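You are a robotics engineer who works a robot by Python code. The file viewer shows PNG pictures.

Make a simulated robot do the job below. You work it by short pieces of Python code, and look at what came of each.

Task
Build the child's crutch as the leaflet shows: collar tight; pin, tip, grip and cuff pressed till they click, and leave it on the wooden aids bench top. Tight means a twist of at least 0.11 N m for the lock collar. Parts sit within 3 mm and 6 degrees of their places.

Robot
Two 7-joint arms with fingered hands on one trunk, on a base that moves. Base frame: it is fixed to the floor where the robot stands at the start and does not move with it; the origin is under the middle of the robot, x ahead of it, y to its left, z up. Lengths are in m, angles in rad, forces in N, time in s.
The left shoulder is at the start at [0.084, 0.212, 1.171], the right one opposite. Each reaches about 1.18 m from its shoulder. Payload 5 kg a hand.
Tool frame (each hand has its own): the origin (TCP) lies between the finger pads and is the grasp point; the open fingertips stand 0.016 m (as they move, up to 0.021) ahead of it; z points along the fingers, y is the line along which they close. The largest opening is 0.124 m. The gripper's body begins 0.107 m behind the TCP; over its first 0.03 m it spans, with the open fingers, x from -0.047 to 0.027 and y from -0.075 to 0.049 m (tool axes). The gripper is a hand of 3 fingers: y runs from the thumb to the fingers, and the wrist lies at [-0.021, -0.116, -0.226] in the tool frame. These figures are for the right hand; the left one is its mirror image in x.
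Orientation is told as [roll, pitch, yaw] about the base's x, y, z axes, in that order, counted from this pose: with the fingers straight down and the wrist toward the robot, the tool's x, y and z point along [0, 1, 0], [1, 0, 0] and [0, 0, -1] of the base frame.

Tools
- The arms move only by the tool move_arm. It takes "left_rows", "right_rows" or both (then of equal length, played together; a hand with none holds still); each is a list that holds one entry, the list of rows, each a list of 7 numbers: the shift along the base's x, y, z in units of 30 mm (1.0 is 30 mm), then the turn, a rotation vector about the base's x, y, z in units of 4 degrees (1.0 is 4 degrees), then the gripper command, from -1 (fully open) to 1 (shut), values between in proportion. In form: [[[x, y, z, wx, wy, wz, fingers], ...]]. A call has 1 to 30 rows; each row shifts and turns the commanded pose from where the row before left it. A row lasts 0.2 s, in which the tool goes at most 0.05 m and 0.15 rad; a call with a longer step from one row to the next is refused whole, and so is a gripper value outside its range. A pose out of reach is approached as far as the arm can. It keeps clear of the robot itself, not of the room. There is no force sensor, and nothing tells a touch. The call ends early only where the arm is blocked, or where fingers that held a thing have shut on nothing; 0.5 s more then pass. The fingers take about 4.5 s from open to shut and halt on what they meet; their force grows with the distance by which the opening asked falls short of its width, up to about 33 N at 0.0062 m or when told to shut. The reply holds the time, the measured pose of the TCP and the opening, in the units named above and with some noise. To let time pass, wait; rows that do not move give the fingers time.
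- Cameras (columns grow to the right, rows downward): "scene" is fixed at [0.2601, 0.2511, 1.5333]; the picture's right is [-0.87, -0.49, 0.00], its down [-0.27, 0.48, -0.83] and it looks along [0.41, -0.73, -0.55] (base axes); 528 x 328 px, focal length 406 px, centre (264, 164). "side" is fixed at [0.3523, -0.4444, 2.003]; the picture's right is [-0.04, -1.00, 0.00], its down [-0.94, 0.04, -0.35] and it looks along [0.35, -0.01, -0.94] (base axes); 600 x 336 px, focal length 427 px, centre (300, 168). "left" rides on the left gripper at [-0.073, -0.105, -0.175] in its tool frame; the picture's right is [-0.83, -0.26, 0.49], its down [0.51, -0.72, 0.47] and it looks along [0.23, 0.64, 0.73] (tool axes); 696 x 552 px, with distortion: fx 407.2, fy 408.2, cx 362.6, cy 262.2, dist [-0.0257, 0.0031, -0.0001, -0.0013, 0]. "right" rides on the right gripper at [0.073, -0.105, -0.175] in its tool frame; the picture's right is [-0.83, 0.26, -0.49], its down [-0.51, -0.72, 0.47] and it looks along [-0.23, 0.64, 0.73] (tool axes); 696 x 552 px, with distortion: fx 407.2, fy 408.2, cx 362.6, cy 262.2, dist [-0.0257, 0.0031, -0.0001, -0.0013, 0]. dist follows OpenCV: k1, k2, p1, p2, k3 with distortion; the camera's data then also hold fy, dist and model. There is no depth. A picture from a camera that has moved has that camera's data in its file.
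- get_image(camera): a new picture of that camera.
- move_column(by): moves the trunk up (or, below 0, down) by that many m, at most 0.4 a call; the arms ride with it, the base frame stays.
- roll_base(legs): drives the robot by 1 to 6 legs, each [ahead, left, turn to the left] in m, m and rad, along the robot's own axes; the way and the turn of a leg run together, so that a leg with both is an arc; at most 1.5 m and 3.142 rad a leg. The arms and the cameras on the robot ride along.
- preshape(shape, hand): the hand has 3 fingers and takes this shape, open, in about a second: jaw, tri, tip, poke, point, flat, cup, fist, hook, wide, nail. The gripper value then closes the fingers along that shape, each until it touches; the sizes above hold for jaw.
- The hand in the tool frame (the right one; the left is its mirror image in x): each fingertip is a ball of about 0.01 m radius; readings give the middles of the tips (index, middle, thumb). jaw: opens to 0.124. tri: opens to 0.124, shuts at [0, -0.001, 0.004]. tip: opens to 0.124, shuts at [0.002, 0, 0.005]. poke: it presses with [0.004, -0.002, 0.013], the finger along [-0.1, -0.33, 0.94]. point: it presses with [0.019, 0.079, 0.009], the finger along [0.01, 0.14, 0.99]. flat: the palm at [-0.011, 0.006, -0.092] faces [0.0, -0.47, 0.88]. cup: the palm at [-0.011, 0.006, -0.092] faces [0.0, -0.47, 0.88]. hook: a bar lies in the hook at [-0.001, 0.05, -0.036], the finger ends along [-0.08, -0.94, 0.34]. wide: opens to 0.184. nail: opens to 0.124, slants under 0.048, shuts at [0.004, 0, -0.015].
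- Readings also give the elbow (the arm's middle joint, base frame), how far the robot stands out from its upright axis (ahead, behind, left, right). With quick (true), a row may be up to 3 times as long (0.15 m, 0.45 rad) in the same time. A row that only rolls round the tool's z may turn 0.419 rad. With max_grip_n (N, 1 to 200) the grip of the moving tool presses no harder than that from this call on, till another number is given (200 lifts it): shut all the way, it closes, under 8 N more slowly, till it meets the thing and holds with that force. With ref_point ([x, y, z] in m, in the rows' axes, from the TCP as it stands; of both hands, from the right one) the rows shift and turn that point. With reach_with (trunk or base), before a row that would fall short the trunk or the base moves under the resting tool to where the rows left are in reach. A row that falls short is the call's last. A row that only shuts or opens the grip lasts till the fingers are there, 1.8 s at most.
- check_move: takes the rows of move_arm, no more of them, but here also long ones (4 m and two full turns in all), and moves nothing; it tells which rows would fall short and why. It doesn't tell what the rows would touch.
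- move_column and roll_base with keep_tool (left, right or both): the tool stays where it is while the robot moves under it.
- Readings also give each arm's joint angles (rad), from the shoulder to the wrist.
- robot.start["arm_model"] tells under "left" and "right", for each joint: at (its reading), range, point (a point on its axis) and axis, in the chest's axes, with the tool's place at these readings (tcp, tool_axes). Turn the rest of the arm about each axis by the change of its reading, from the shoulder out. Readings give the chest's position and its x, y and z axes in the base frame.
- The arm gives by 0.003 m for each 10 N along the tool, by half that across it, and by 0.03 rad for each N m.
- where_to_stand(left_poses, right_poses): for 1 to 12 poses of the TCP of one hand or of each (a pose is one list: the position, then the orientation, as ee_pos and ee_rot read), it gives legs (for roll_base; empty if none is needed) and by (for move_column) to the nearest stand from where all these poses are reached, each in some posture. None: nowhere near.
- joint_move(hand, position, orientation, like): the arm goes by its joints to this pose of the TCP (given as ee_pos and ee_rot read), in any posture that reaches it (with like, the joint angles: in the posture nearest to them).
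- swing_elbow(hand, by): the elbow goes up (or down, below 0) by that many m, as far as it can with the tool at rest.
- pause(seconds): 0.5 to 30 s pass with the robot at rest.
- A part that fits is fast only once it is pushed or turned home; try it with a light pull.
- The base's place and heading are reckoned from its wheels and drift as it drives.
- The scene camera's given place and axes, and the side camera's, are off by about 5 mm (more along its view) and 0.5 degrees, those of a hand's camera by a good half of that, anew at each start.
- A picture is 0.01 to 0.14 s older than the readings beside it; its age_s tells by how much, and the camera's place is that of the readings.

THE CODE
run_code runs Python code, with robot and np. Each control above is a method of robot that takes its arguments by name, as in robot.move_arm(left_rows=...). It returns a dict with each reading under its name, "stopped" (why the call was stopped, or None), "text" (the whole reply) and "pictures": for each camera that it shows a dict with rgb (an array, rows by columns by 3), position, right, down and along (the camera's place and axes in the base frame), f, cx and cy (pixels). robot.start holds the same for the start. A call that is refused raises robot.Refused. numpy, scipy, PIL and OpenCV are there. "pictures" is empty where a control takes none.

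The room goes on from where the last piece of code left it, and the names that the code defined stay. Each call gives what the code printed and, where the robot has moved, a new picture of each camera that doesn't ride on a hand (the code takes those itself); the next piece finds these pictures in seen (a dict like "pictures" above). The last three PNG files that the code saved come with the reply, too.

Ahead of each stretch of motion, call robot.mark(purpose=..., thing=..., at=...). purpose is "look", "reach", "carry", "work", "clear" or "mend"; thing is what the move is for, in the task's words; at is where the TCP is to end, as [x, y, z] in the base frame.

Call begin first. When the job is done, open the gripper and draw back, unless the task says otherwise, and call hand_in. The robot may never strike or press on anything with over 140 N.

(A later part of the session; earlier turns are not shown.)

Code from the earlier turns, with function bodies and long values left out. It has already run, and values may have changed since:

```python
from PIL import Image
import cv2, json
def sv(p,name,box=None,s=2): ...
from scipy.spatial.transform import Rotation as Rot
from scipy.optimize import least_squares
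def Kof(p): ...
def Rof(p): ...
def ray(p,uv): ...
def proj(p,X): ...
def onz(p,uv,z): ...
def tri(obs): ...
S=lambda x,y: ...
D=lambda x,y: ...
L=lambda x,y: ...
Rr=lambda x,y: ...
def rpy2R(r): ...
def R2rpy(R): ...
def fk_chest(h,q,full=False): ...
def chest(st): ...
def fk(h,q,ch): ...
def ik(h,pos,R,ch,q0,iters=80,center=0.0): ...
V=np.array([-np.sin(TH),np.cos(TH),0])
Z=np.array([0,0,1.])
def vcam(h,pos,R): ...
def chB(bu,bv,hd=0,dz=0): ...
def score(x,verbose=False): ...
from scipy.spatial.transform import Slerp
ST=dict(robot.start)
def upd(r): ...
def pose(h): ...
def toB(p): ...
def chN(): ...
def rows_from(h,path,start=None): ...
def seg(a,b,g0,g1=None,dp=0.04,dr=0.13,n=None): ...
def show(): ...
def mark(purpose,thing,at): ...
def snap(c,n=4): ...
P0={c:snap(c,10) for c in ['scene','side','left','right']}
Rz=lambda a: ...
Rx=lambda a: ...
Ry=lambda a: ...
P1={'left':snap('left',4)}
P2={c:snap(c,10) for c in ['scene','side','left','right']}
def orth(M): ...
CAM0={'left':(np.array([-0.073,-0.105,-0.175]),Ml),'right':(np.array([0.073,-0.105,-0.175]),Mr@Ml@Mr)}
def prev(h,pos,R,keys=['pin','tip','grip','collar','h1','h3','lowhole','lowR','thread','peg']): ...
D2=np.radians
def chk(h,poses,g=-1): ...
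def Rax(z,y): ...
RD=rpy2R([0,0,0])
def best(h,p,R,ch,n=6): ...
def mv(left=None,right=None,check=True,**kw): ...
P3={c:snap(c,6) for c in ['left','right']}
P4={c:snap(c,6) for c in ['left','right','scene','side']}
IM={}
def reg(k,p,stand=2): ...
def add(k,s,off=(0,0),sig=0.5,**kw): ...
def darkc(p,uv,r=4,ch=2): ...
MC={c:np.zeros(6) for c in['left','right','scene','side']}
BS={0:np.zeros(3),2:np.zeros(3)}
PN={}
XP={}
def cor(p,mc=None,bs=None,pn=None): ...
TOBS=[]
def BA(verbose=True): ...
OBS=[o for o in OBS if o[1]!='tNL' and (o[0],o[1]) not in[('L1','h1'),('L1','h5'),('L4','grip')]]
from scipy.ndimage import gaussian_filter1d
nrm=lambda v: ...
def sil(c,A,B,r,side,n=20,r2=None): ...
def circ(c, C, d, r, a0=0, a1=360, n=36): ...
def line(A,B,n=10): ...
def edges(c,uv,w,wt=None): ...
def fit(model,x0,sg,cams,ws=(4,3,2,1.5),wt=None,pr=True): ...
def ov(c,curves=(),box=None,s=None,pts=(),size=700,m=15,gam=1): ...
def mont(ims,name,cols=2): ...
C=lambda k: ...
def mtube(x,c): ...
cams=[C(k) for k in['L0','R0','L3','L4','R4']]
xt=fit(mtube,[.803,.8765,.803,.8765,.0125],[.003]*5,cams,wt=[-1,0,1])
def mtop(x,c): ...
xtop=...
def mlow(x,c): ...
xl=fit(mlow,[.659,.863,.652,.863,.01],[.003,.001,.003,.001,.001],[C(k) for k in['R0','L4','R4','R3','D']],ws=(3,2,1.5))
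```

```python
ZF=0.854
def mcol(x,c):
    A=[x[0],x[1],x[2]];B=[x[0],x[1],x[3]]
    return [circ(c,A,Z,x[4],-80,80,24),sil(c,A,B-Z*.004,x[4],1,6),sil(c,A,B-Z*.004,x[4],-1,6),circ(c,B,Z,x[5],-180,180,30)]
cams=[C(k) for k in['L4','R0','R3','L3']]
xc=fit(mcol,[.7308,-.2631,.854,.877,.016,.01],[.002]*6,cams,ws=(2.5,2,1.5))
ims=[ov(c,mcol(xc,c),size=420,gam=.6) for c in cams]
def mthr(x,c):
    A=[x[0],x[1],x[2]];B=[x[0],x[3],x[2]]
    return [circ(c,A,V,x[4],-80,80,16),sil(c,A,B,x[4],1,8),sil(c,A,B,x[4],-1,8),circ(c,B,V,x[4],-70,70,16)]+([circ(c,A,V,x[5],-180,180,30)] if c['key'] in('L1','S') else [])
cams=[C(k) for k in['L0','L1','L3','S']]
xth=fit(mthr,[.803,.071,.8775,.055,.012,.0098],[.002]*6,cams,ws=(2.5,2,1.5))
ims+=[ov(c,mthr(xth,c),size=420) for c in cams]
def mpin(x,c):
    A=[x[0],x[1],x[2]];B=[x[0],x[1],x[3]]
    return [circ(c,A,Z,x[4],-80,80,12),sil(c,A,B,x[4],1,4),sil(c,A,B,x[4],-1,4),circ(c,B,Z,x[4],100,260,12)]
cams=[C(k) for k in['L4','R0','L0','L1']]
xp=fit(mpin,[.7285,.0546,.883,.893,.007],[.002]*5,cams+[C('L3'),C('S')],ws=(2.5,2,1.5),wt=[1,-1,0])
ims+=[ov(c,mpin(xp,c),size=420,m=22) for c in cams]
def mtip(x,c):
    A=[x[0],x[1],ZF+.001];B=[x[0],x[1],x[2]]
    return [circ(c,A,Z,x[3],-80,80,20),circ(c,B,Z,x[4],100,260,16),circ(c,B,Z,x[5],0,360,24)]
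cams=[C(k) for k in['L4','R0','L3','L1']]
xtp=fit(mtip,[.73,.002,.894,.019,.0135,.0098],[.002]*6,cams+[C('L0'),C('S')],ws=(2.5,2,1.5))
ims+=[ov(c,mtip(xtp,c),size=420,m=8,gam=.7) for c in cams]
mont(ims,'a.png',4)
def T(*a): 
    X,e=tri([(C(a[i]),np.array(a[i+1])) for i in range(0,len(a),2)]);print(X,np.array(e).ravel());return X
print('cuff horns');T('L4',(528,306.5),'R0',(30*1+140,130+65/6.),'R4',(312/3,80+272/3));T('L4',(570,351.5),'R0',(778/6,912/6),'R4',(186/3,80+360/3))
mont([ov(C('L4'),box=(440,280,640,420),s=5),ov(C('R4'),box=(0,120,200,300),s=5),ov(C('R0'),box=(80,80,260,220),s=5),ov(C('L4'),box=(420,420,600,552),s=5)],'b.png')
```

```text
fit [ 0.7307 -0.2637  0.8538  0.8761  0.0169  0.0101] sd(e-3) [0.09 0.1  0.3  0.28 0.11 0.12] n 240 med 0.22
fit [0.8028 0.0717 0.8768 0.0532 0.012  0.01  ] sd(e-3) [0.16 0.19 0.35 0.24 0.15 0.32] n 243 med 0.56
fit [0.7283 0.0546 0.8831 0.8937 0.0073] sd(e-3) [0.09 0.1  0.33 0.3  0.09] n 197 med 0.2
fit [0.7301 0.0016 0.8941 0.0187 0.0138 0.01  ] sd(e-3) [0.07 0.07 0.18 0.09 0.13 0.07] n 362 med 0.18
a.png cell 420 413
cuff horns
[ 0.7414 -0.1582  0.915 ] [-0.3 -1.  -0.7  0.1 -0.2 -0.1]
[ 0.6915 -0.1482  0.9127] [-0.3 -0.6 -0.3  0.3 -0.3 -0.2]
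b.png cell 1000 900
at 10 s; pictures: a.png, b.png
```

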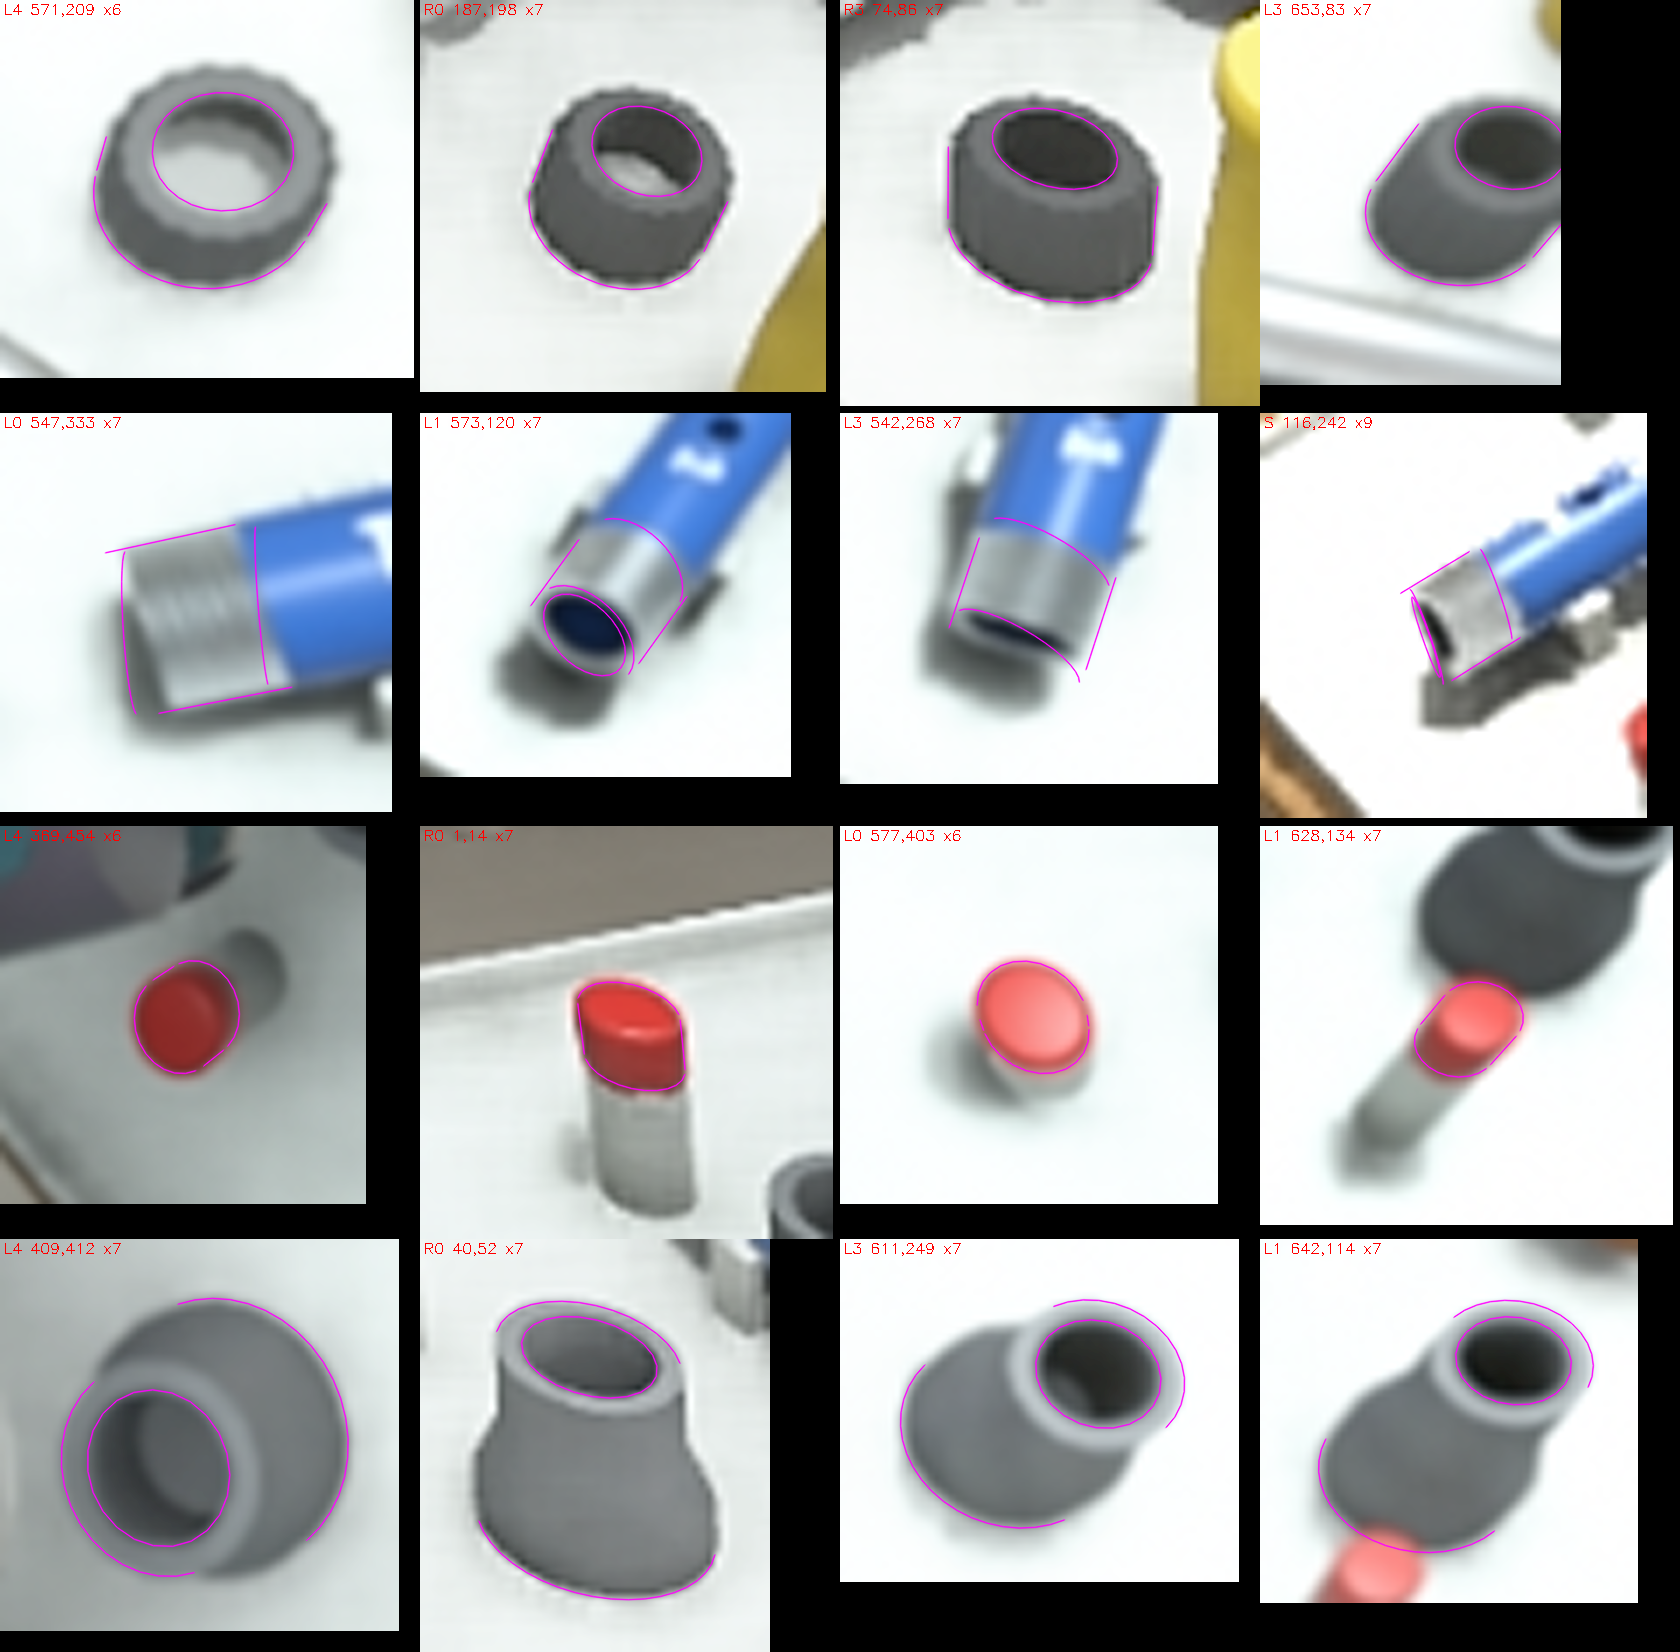

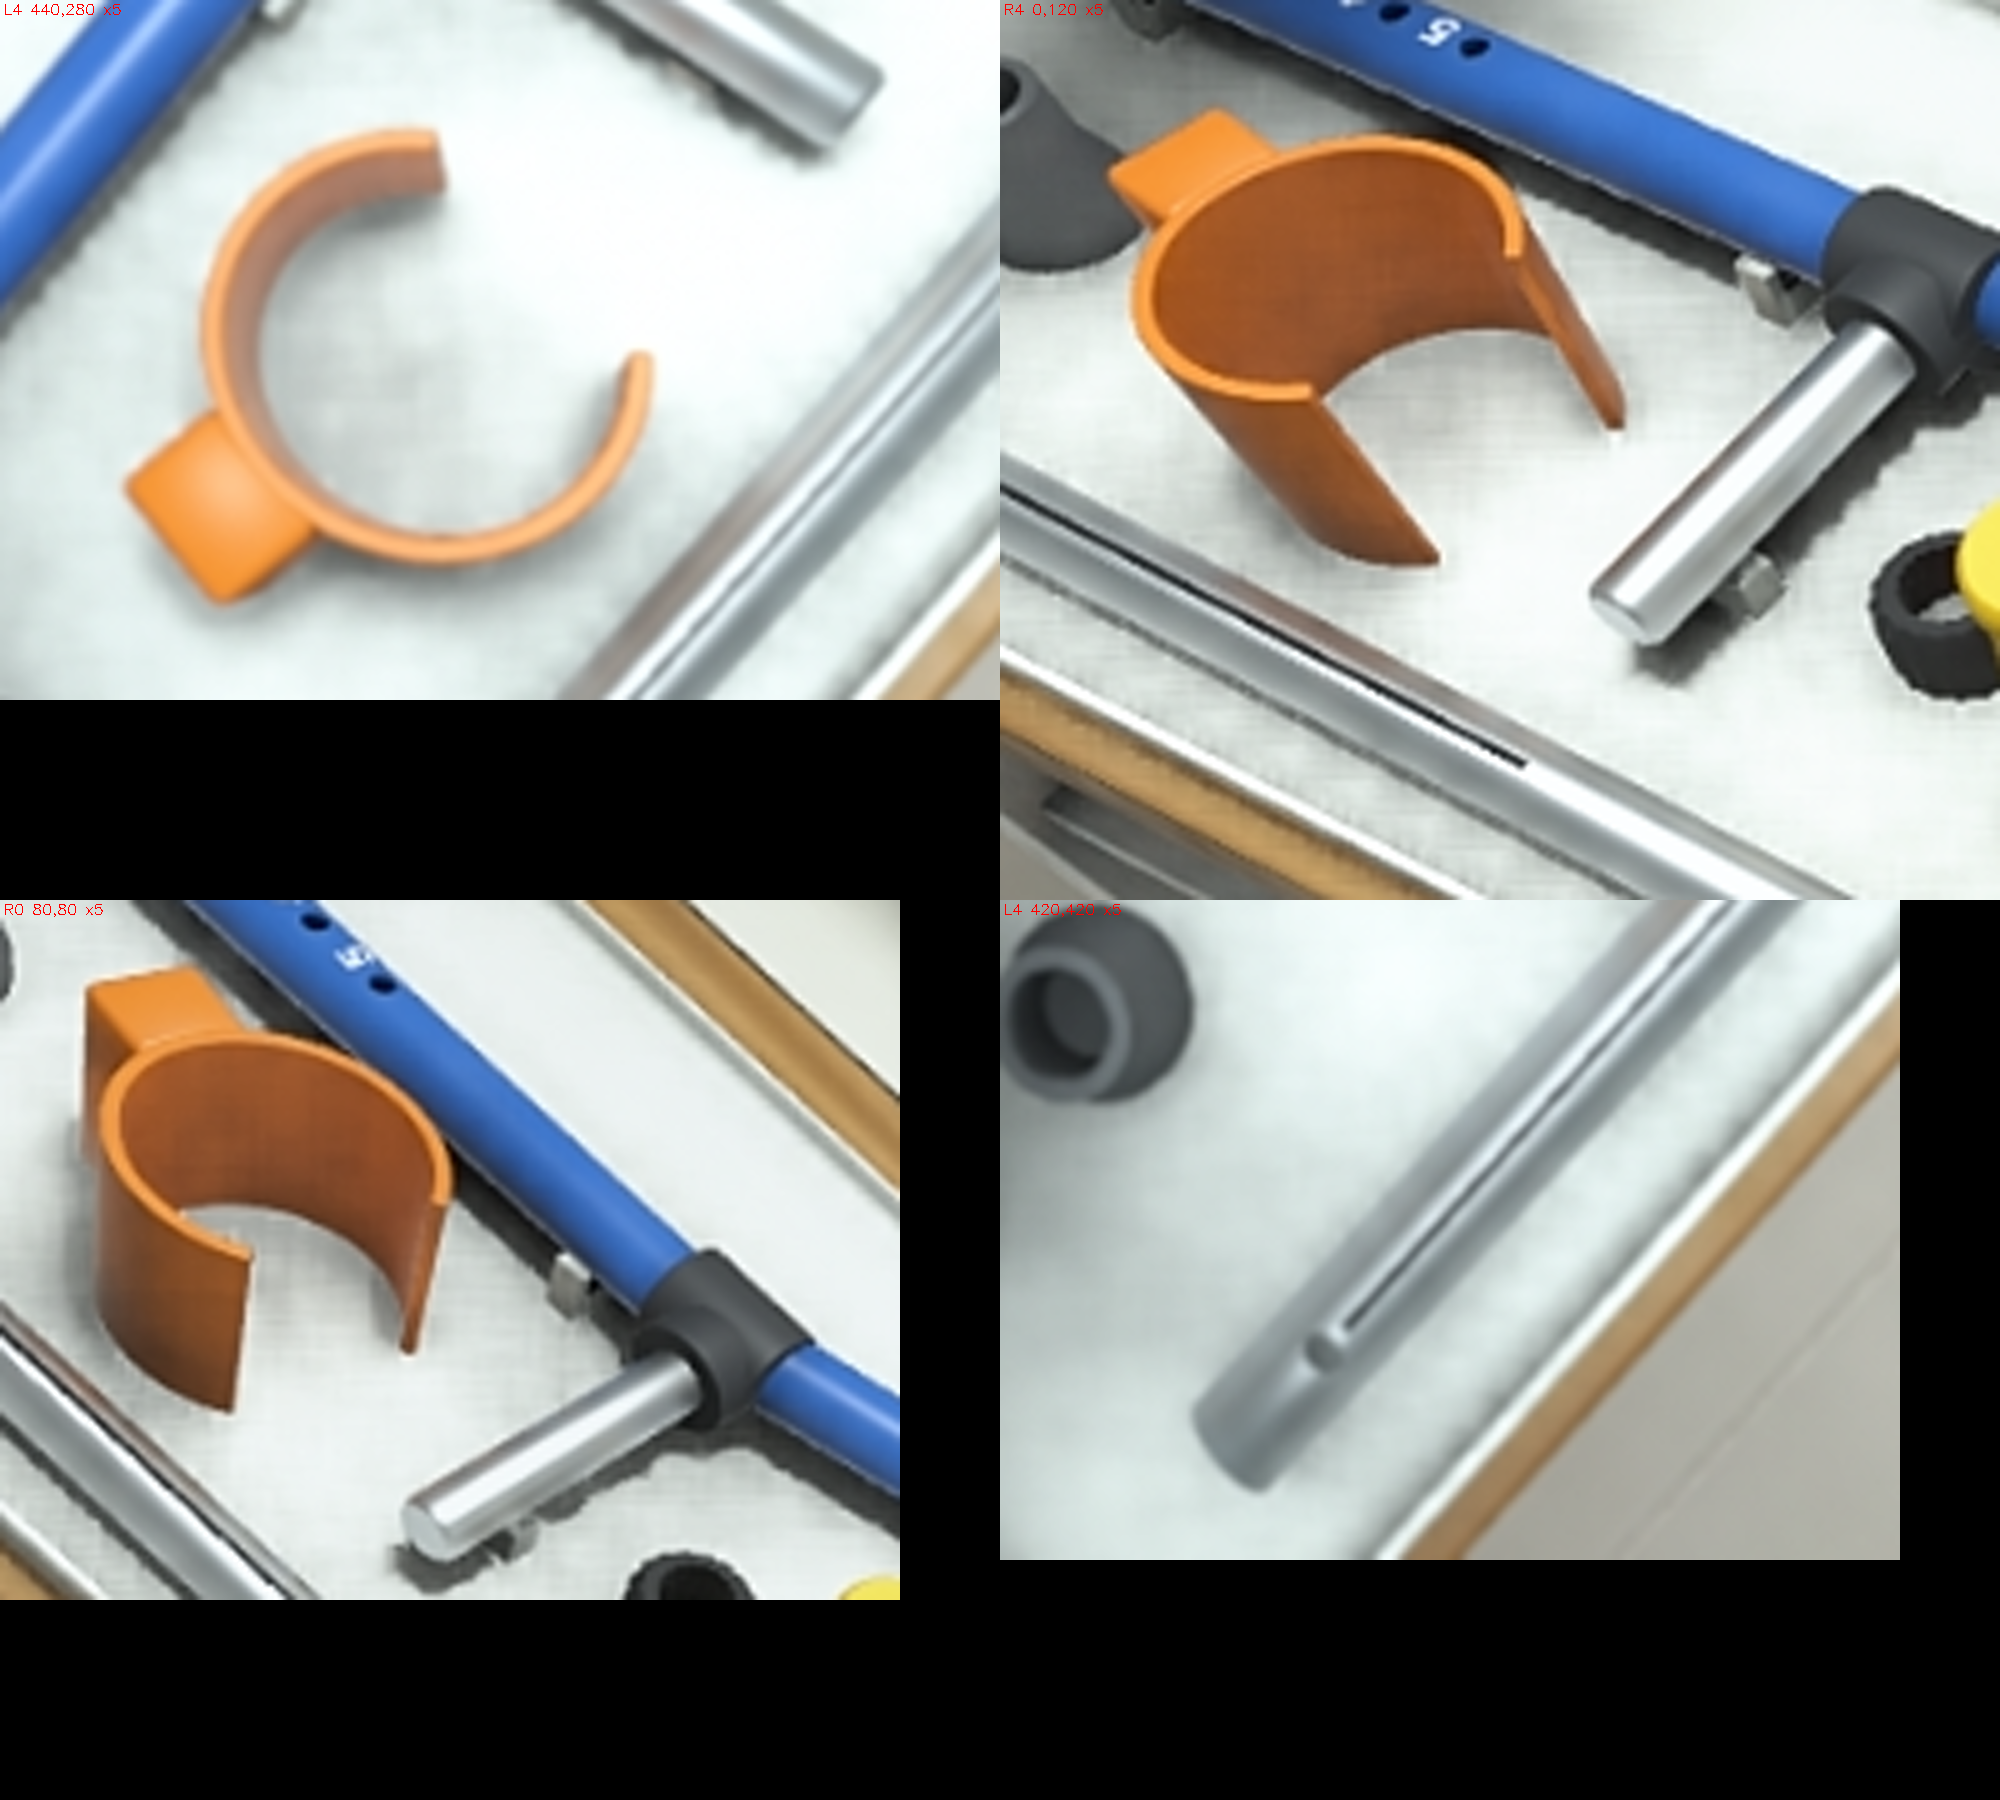

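```python
EX,EY,EZ=np.eye(3)
def mthr(x,c):
    A=[x[0],x[1],x[2]];B=[x[0],x[3],x[2]]
    return [circ(c,A,EY,x[4],-80,80,16),sil(c,A,B,x[4],1,8),sil(c,A,B,x[4],-1,8),circ(c,B,EY,x[4],-70,70,16)]+([circ(c,A,EY,x[5],-180,180,30)] if c['key'] in('L1','S') else [])
cams=[C(k) for k in['L0','L1','L3','S']]
xth=fit(mthr,[.803,.070,.8775,.053,.012,.0098],[.002]*6,cams,ws=(2.5,2,1.5))
ims=[ov(c,mthr(xth,c),size=420) for c in cams]
def arc(Cn,r,a0,a1,n=40):
    a=D2(np.linspace(a0,a1,n));return np.array(Cn)+r*np.c_[np.cos(a),np.sin(a),0*a]
def mcuff(x,c):  # local x toward the socket
    u,v,a,zt,ro,ri,sx,sw,zs=x;Q=Rz(a);f=lambda X:X@Q.T+[u,v,0]
    cs=[arc([0,0,zt],ro,25,130),arc([0,0,zt],ro,-130,-25),arc([0,0,zt],ri,-130,130,60),line([sx,-sw*.8,zs],[sx,sw*.8,zs]),line([ro,sw,zs],[sx-.002,sw,zs]),line([ro,-sw,zs],[sx-.002,-sw,zs])]
    return [f(X) for X in cs]
cc=onz(C('L4'),(440+428/5,280+348/5),.914);s1=onz(C('L4'),(440+123/5,280+485/5),.912);s2=onz(C('L4'),(440+220/5,280+604/5),.912);print(cc,s1,s2)
d=(s1+s2)/2-cc
cams=[C(k) for k in['L4','R0','R4','L3']]
xcf=fit(mcuff,[cc[0],cc[1],np.arctan2(d[1],d[0]),.914,.04,.037,np.hypot(*d[:2]),np.linalg.norm(s1-s2)/2,.912],[.002,.002,.03]+[.002]*6,cams,ws=(3,2,1.5,1))
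ims+=[ov(c,mcuff(xcf,c),size=420,m=8) for c in cams]
def mgrip(x,c):
    A=np.array([x[0],x[1],ZF]);B=np.array([x[0],x[1],x[2]])
    return [circ(c,A,Z,x[3],-80,80,20),circ(c,B,Z,x[4],100,260,20)]+[sil(c,A+Z*.03,A+Z*.06,x[5],s,10) for s in(1,-1)]+[sil(c,A+Z*.075,A+Z*.082,x[6],s,4) for s in(1,-1)]
cams=[C(k) for k in['S','R0','R4','R3']]
xg=fit(mgrip,[.7135,-.321,.948,.015,.016,.015,.014],[.002]*7,cams+[C('L4')],ws=(2.5,2,1.5),wt=[.5,.5,-1])
ims+=[ov(c,mgrip(xg,c),size=420,m=8) for c in cams]
def mstub(x,c):
    A=[x[0],x[1],x[2]];B=[x[3],x[1],x[2]]
    return [circ(c,A,EX,x[4],*((100,260) if c['key']!='L4' else (-80,80)),16),sil(c,A,B,x[4],1,18),sil(c,A,B,x[4],-1,18),circ(c,B,EX,x[4],-70,70,16)]
cams=[C(k) for k in['L4','R0','R4','R3']]
e=T('R4',(622/5,120+620/5),'R0',(80+428/5,80+636/5),'R3',(42.5,98))
xs=fit(mstub,[e[0],e[1],.8775,.778,.008],[.002]*5,cams,ws=(3,2,1.5))
ims+=[ov(c,mstub(xs,c),size=420,m=8) for c in cams]
mont(ims,'a.png',4)
mont([ov(C(k),pts=[[.841,-.355,.8775]],m=38,s=8) for k in['L4','R0','R3','R4']]+[ov(IM['R2'],box=(0,30,76,106),s=8),ov(IM['L2'],box=(640,125,696,200),s=8)],'b.png',3)
```

```text
fit [0.8033 0.0696 0.8761 0.0531 0.0121 0.009 ] sd(e-3) [0.13 0.14 0.3  0.15 0.13 0.27] n 252 med 0.33
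[ 0.7191 -0.1256  0.914 ] [ 0.7443 -0.0707  0.912 ] [ 0.7184 -0.0664  0.912 ]
fit [ 0.7191 -0.1256  1.3501  0.914   0.04    0.0361  0.0589  0.0136  0.913 ] sd(e-3) [0.05 0.07 1.62 0.09 0.05 0.05 0.14 0.07 0.14] n 568 med 0.33
fit [ 0.7117 -0.3217  0.9487  0.0145  0.0161  0.0153  0.0146] sd(e-3) [0.09 0.08 0.43 0.1  0.26 0.09 0.15] n 328 med 0.2
[ 0.69   -0.2124  0.8779] [ 0.3  0.4  0.  -0.1 -0.2 -0.3]
fit [ 0.6913 -0.2107  0.8759  0.7787  0.009 ] sd(e-3) [0.18 0.09 0.17 0.16 0.07] n 274 med 0.33
a.png cell 416 420
b.png cell 608 608
at 10 s; pictures: a.png, b.png
```

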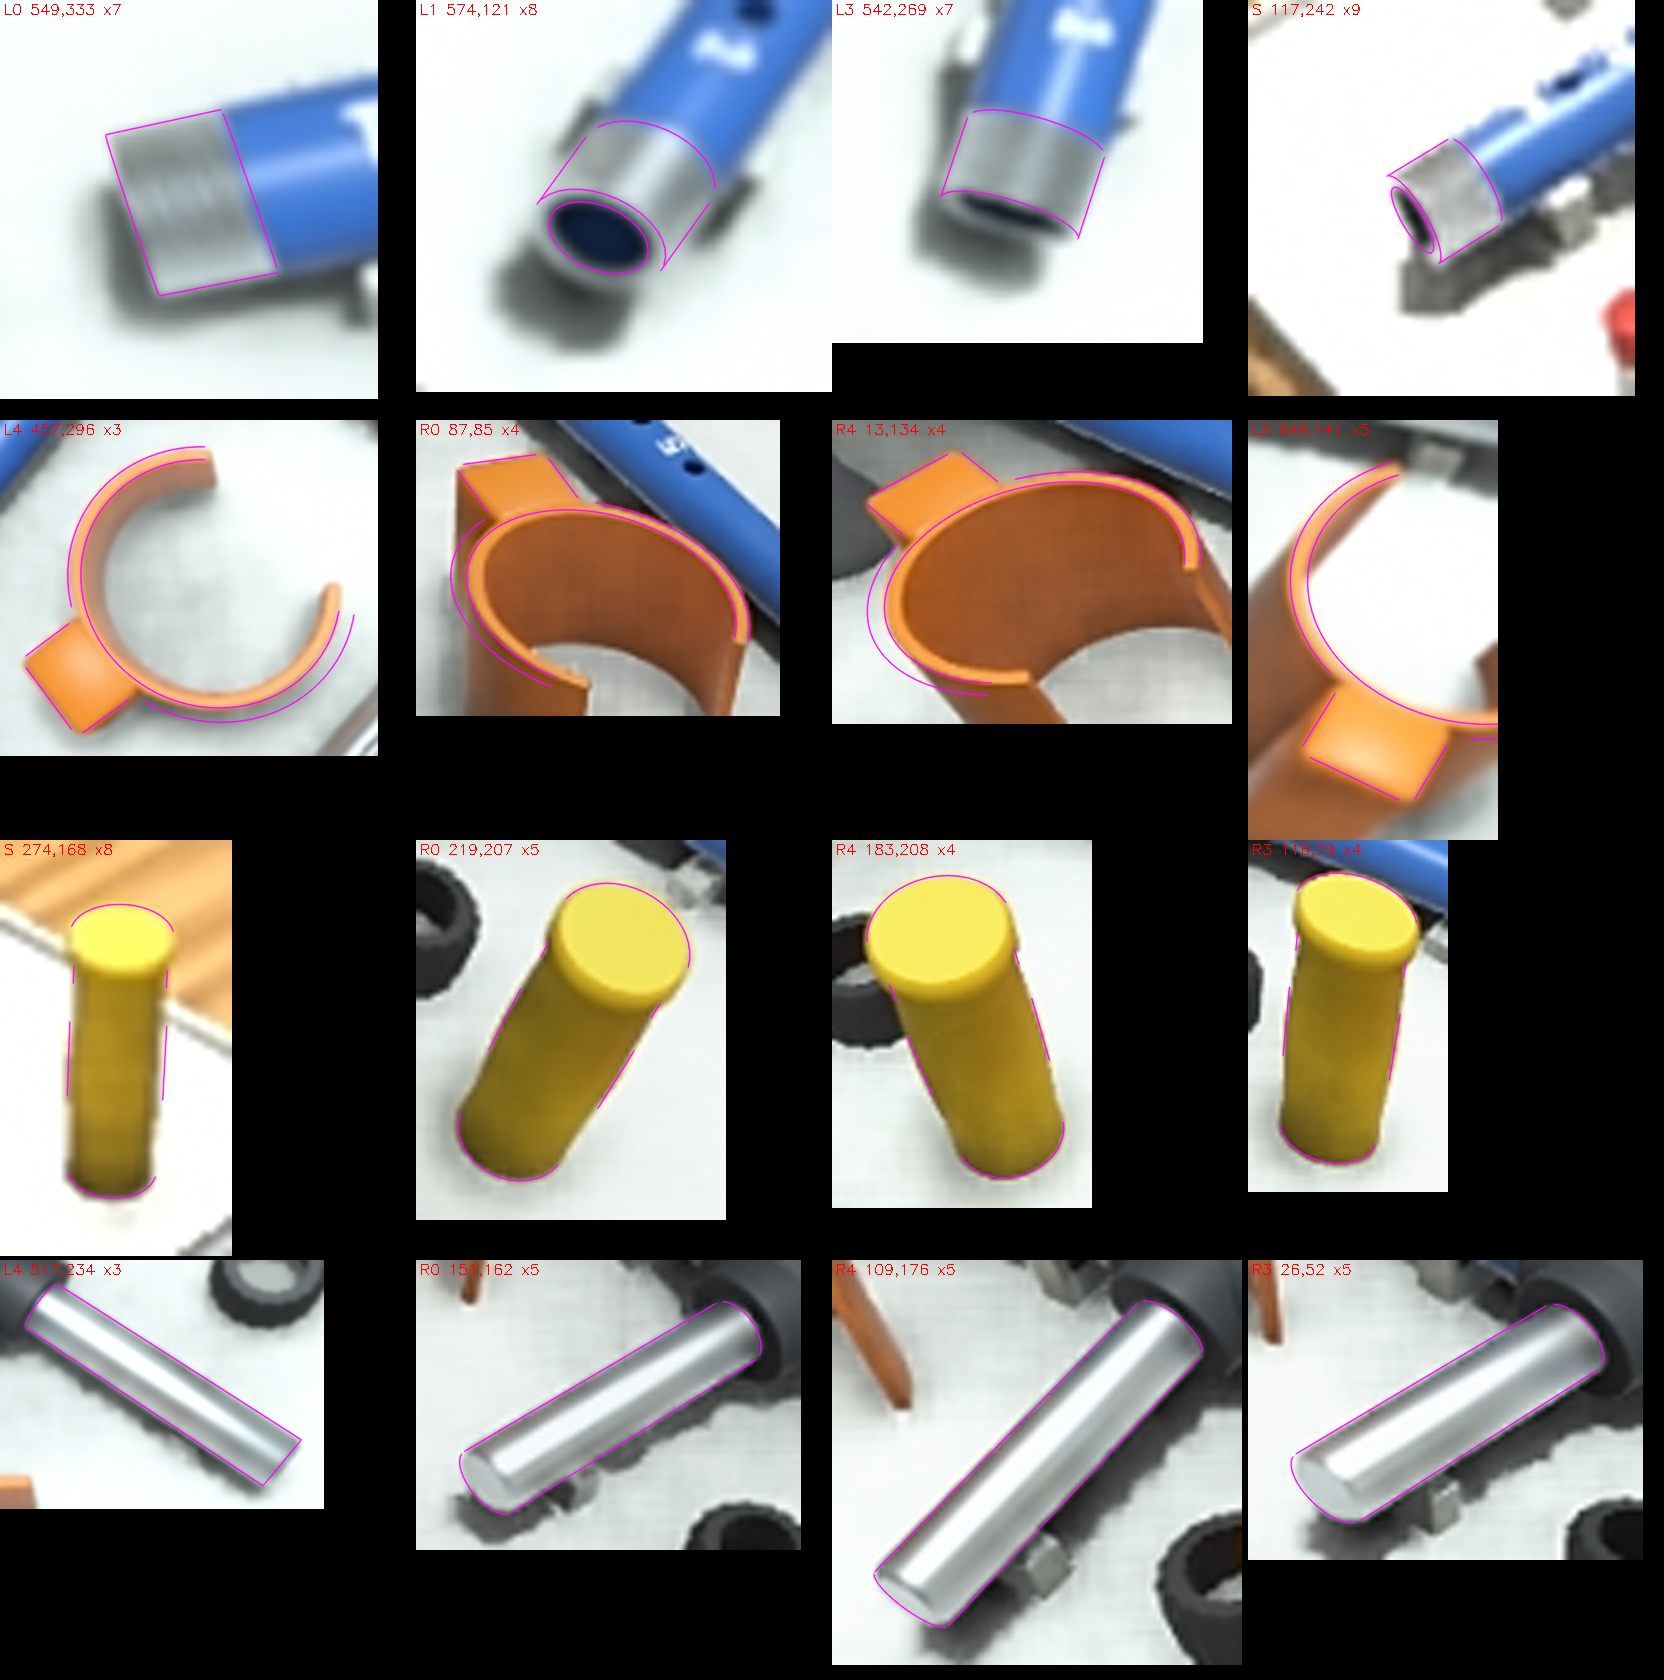

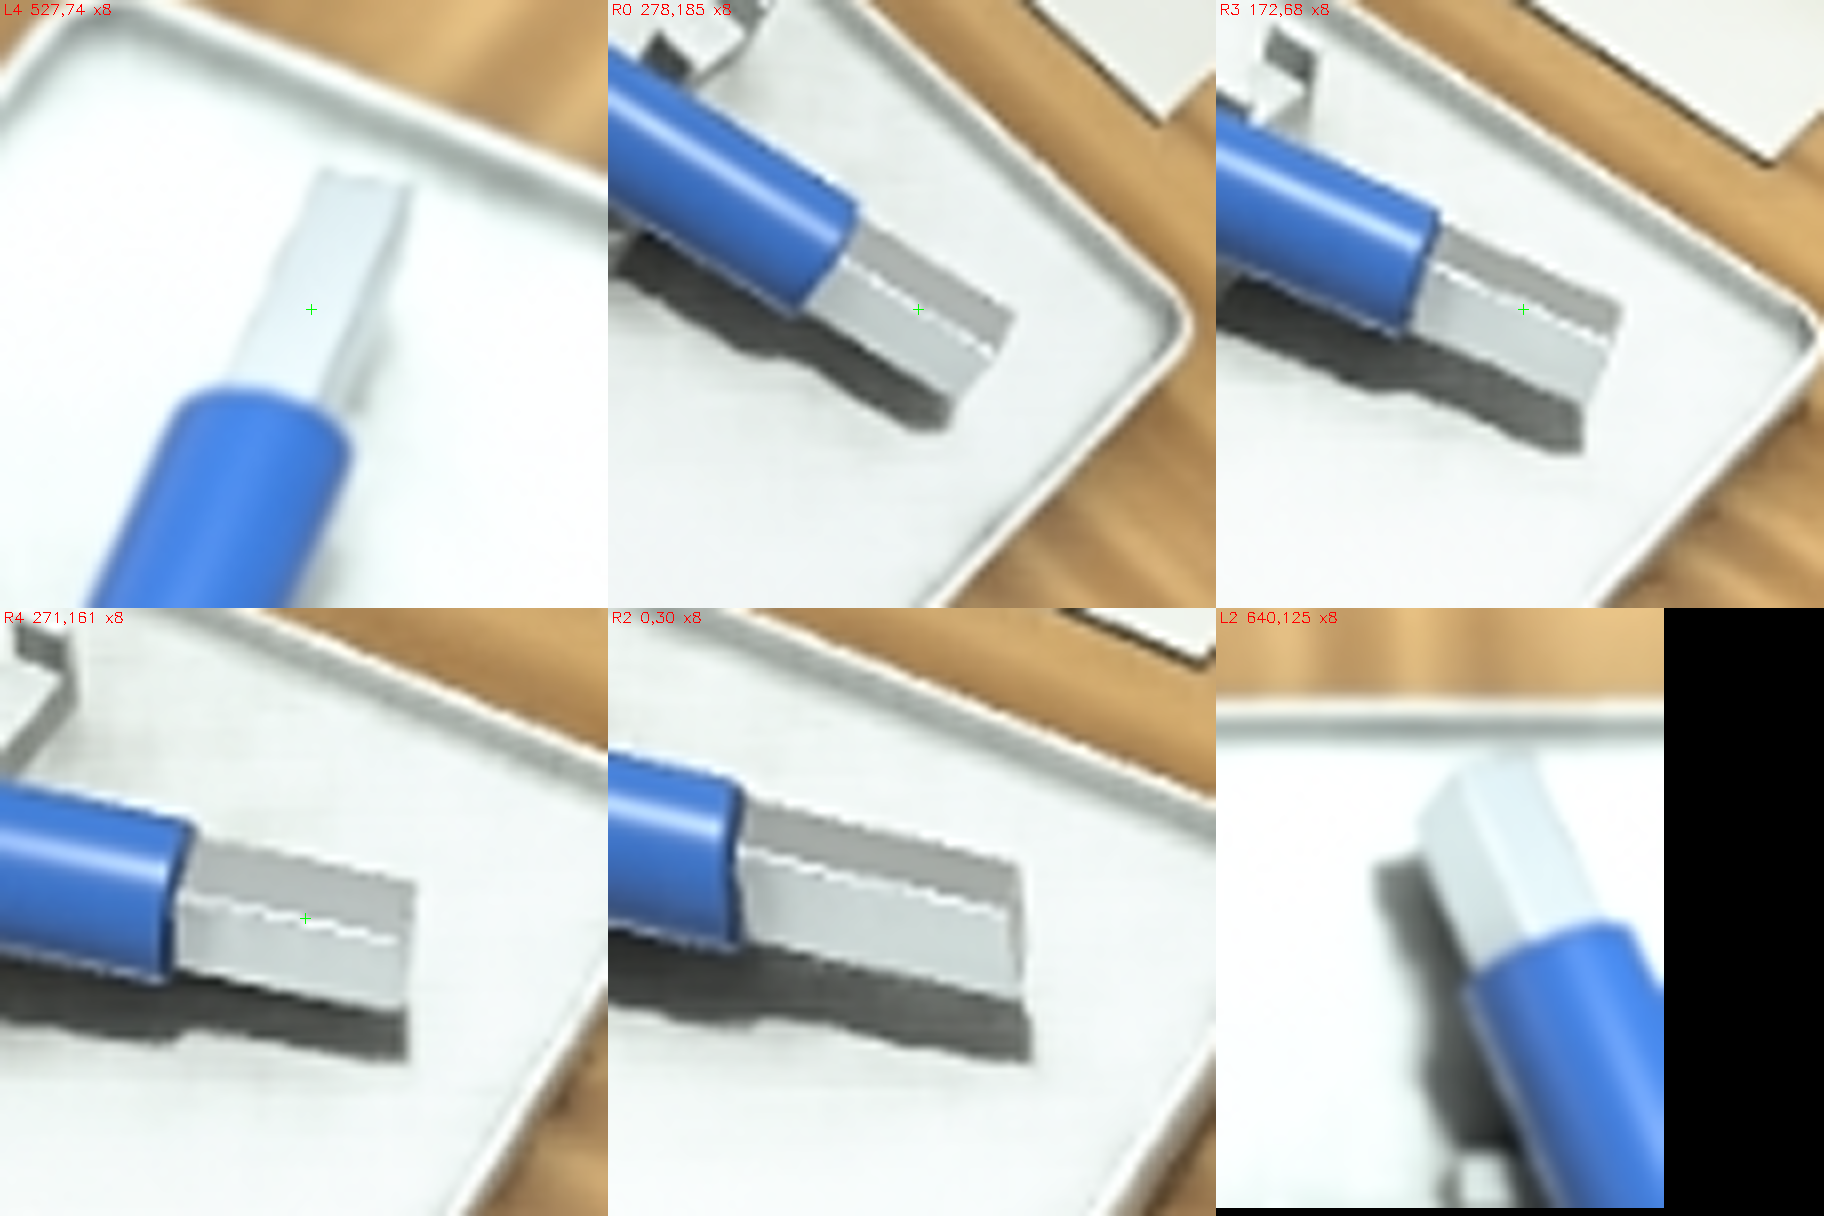

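```python
def spline(start,wps,g0,g1=None,dp=0.04,dr=0.12,n=None,ease=True):
    from scipy.interpolate import PchipInterpolator
    W=[start]+list(wps);g1=g0 if g1 is None else g1
    d=[max(np.linalg.norm(np.array(b[0])-a[0])/dp,Rot.from_matrix(b[1]@a[1].T).magnitude()/dr,1e-3) for a,b in zip(W,W[1:])]
    t=np.r_[0,np.cumsum(d)];pi=PchipInterpolator(t,np.array([w[0] for w in W]));ri=Slerp(t,Rot.from_matrix([w[1] for w in W]))
    n=n or int(np.ceil(t[-1]*(1.15 if ease else 1)))
    s=np.arange(1,n+1)/n;s2=s-(0.25*np.sin(2*np.pi*s)/(2*np.pi) if ease else 0)
    return [(pi(min(x,1)*t[-1]),ri(min(x,1)*t[-1]).as_matrix(),g0+(g1-g0)*min(1,k*1.5)) for x,k in zip(s2,s)]
def shot(k,c,n=6):
    p=snap(c,n);reg(k,p,0 if c in('scene','side') else 2);p['ee']={h:pose(h) for h in['left','right']};p['tips']={h:np.array(ST[h+'_fingertips']) for h in['left','right']};return cor(p)
RC=Rz(D2(-10))@RD;cT=np.array([0.0033,0.0013,0])
gc=np.array([xc[0],xc[1],0.873])-RC@cT
mv(spline(pose('left'),[(gc+[0,0.03,0.14],Ry(D2(3))@RC),(gc+[0,0,0.06],RC)],-0.3,0.15,dp=0.033));show()
L5=shot('L5','left');R5=shot('R5','right');S5=shot('S5','scene')
for i in range(2):
    e=pose('left');print(e[0],R2rpy(e[1]),snap('left',1)['position'],ST['left_gripper_width'],ST['right_gripper_width'],ST['left_fingertips'])
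    if i<1: upd(robot.pause(seconds=0.5))
tp=[e[0]+e[1]@t for t in np.array(ST['left_fingertips'])]
mont([ov(L5,mcol(xc,L5),pts=tp,m=60,size=800),ov(R5,mcol(xc,R5),pts=tp,m=60,size=800)],'a.png')
```

```text
left err mm [-1.3  0.1  0.5] deg [-0.21  0.15  0.13] w 0.0518
t 12.2 stopped None base [0.0204, -0.0288, -0.265] chest [0.0857, -0.0457, 1.1815]
left [ 0.7275 -0.2666  0.9335] [-0.2  0.1 -9.9] w 0.0518 q [1.955, 0.124, -1.415, 1.723, 0.789, -1.595, 1.347] elb [0.5848 0.209  1.0954]
right [ 0.6287 -0.5001  1.0601] [21.7  8.   7.7] w 0.0805 q [0.096, 1.543, 0.71, 1.897, 1.845, -1.241, 0.323] elb [ 0.1359 -0.7137  1.1692]
[ 0.7275 -0.2666  0.9335] [-0.004   0.002  -0.1722] [ 0.6129 -0.3221  1.109 ] 0.0518 0.0805 [[-0.0093, 0.0359, 0.0049], [0.0157, 0.0357, 0.0049], [-0.0001, -0.0367, 0.0045]]
[ 0.7275 -0.2664  0.9335] [-0.004   0.002  -0.1722] [ 0.613  -0.3218  1.109 ] 0.0518 0.0805 [[-0.0093, 0.0359, 0.0049], [0.0157, 0.0357, 0.0049], [-0.0001, -0.0367, 0.0045]]
a.png cell 736 796
at 13 s; pictures: scene, side, a.png
```

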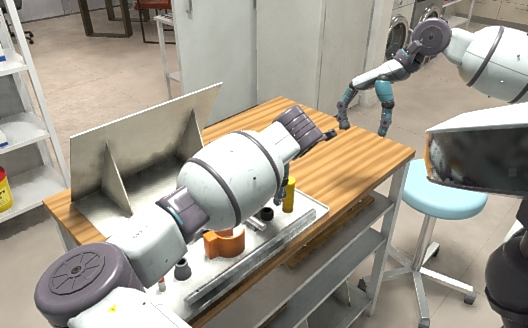

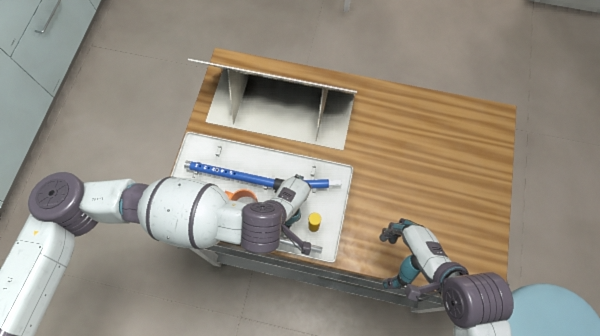

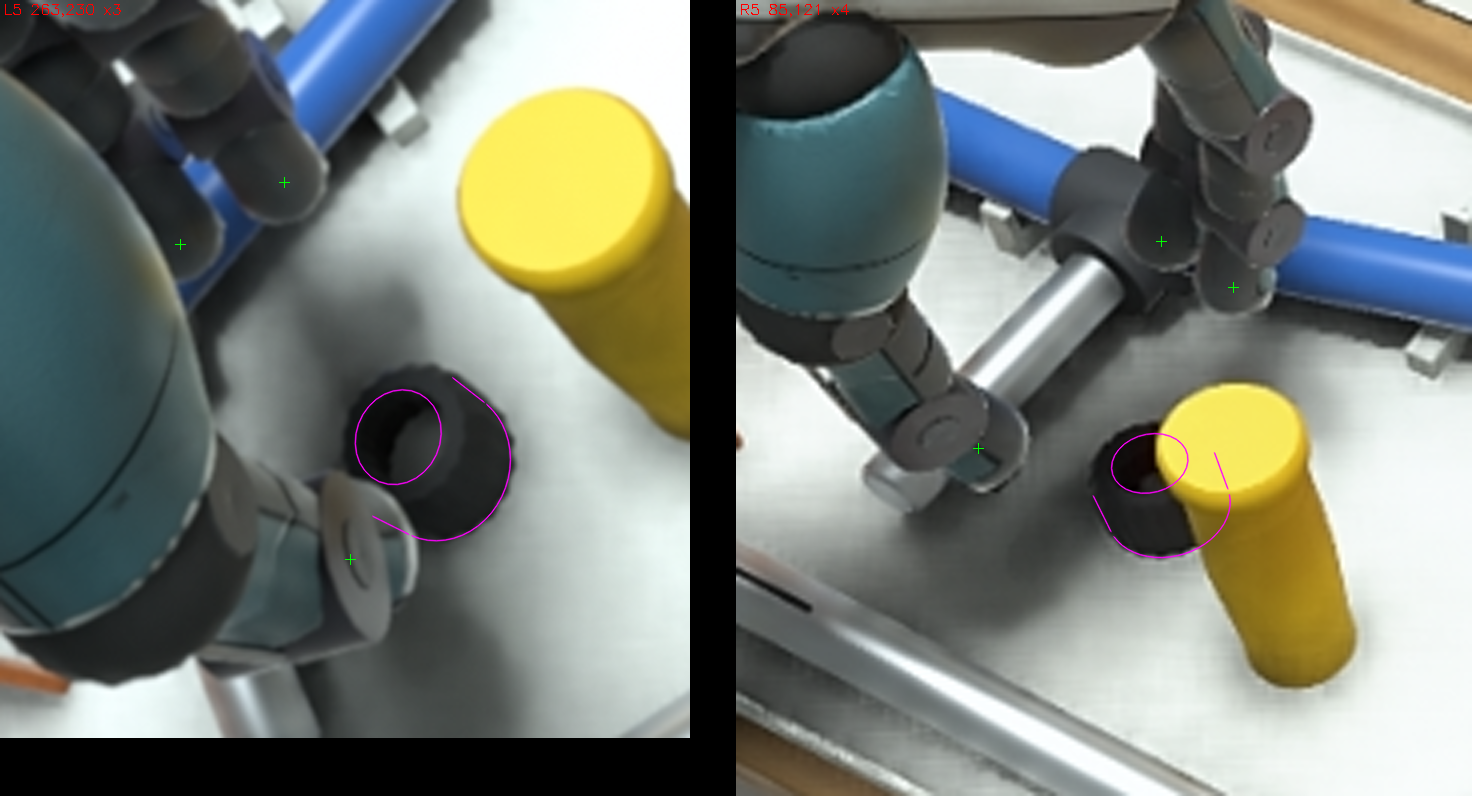

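```python
for k,h in(('L5','left'),('R5','right')):
    e=IM[k]['ee'][h];print(e[1].T@(IM[k]['position']-e[0]),Rot.from_matrix(Rof(IM[k])@e[1]@CAM0[h][1].T).as_rotvec())
pth=spline(pose('left'),[(gc,RC)],0.15,dp=0.018)
mv(pth+[(gc,RC,0.15),(gc,RC,1),(gc,RC,1)]);show();print(ST['left_fingertips'])
L6=shot('L6','left');R6=shot('R6','right')
def tips(h): e=pose(h);return [e[0]+e[1]@t for t in np.array(ST[h+'_fingertips'])]
mont([ov(c,mcol(xc,c),pts=tips('left'),m=50,size=800,gam=.6) for c in(L6,R6)],'a.png')
```

```text
[-0.075  -0.1038 -0.175 ] [-0.0012  0.0006 -0.0002]
[ 0.074  -0.1056 -0.176 ] [-0.0025  0.0001  0.0009]
left err mm [ 1.  -0.   0.9] deg [ 0.09 -0.13  0.19] w 0.0224
t 15.8 stopped None base [0.0204, -0.0288, -0.265] chest [0.0861, -0.0454, 1.1832]
left [ 0.7298 -0.2668  0.8739] [ 0.1 -0.1 -9.8] w 0.0224 q [1.892, 0.127, -1.473, 1.709, 0.714, -1.543, 1.368] elb [0.5785 0.2124 1.0684]
right [ 0.6286 -0.5001  1.06  ] [21.7  8.   7.7] w 0.0805 q [0.094, 1.543, 0.709, 1.899, 1.843, -1.239, 0.323] elb [ 0.1359 -0.7137  1.1692]
[[-0.0078, 0.0203, 0.0051], [0.016, 0.0182, 0.0042], [0.0011, -0.0253, 0.0037]]
a.png cell 685 720
at 16 s; pictures: scene, side, a.png
```

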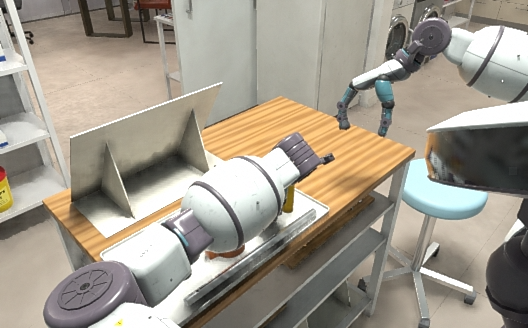

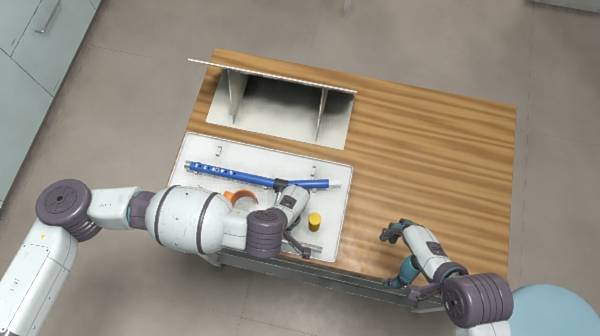

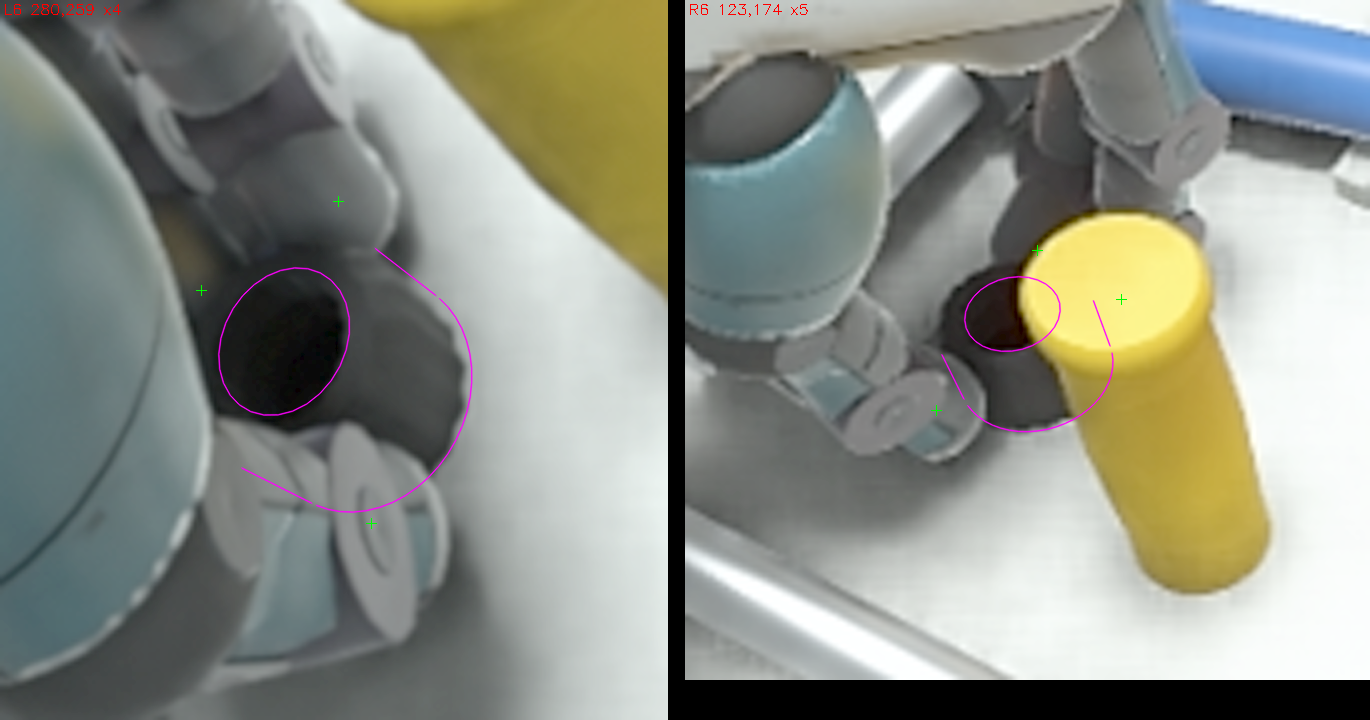

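```python
def tool_of(p):
    h=p['name'];R=Rof(p).T@CAM0[h][1];return p['position']-R@CAM0[h][0],R
def tpose(h): return tool_of(snap(h,1))
print(tool_of(IM['L4'])[0]-[0.77,-0.07,1.11],tool_of(IM['R4'])[0]-[0.63,-0.5,1.06],tool_of(IM['L5'])[0]-gc-[0,0,.06],tool_of(IM['L6'])[0]-gc)
import re
def first_bad(h,poses,g=1):
    r=robot.check_move(**{h+'_rows':[rows_from(h,[(np.array(p),R,g) for p,R in poses])]})
    if 'every row' in r['text']: return None,''
    return int(re.search(r'rows? (\d+)',r['text']).group(1))-1,r['text'].split('\n')[0][28:110]
def Lscrew(Pth,Q,phi,d):  # d: collar mouth beyond the thread end (+ = engaged)
    R=Q@Rx(D2(-90))@RD@Rz(D2(phi));return np.array(Pth)-R@(cT+[0,0,-d]),R
cT=np.array([0.0023,-0.0014,0.020])
for Pth,psi,tl in [([.8,.1,.98],0,0),([.76,.12,1.0],15,0),([.72,.1,1.02],30,0),([.78,.1,1.05],10,25),([.72,.1,1.08],25,25),([.78,.05,1.12],0,45)]:
    Q=Rz(D2(psi))@Rx(D2(tl));out=[]
    for sgn in(-1,1):
        ps=[(gc+[0,0,.12],RC)]+[Lscrew(Pth,Q,sgn*a,0) for a in range(0,301,20)]
        i,t=first_bad('left',ps);out.append((None if i is None else sgn*(i-2)*20,t))
    print(Pth,psi,tl,out)
```

```text
[-0.0005  0.0008  0.0007] [-0.0023  0.0005  0.003 ] [-0.0002 -0.0021  0.0006] [ 0.0005 -0.0003  0.0011]
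[0.8, 0.1, 0.98] 0 0 [(-180, 'row 12, 13, 14, 15, 16, 17 (row 12: joint 5, 7 at its end (1 is at the shoulder); '), (None, '')]
[0.76, 0.12, 1.0] 15 0 [(-160, 'row 11, 12, 13, 14, 15, 16, 17 (row 11: joint 5, 7 at its end (1 is at the shoulde'), (None, '')]
[0.72, 0.1, 1.02] 30 0 [(-160, 'row 11, 12, 13, 14, 15, 16, 17 (row 11: joint 5, 7 at its end (1 is at the shoulde'), (None, '')]
[0.78, 0.1, 1.05] 10 25 [(-160, 'row 11, 12, 13, 14, 15, 16, 17 (row 11: joint 5, 7 at its end (1 is at the shoulde'), (None, '')]
[0.72, 0.1, 1.08] 25 25 [(-140, 'row 10, 11, 12, 13, 14, 15, 16, 17 (row 10: joint 5, 7 at its end (1 is at the sho'), (None, '')]
[0.78, 0.05, 1.12] 0 45 [(-140, 'row 10, 11, 12, 13, 14, 15, 16, 17 (row 10: joint 5, 7 at its end (1 is at the sho'), (220, 'row 14, 15, 16, 17 (row 14: joint 6, 7 at its end (1 is at the shoulder); short by')]
at 16 s; pictures: scene, side
```

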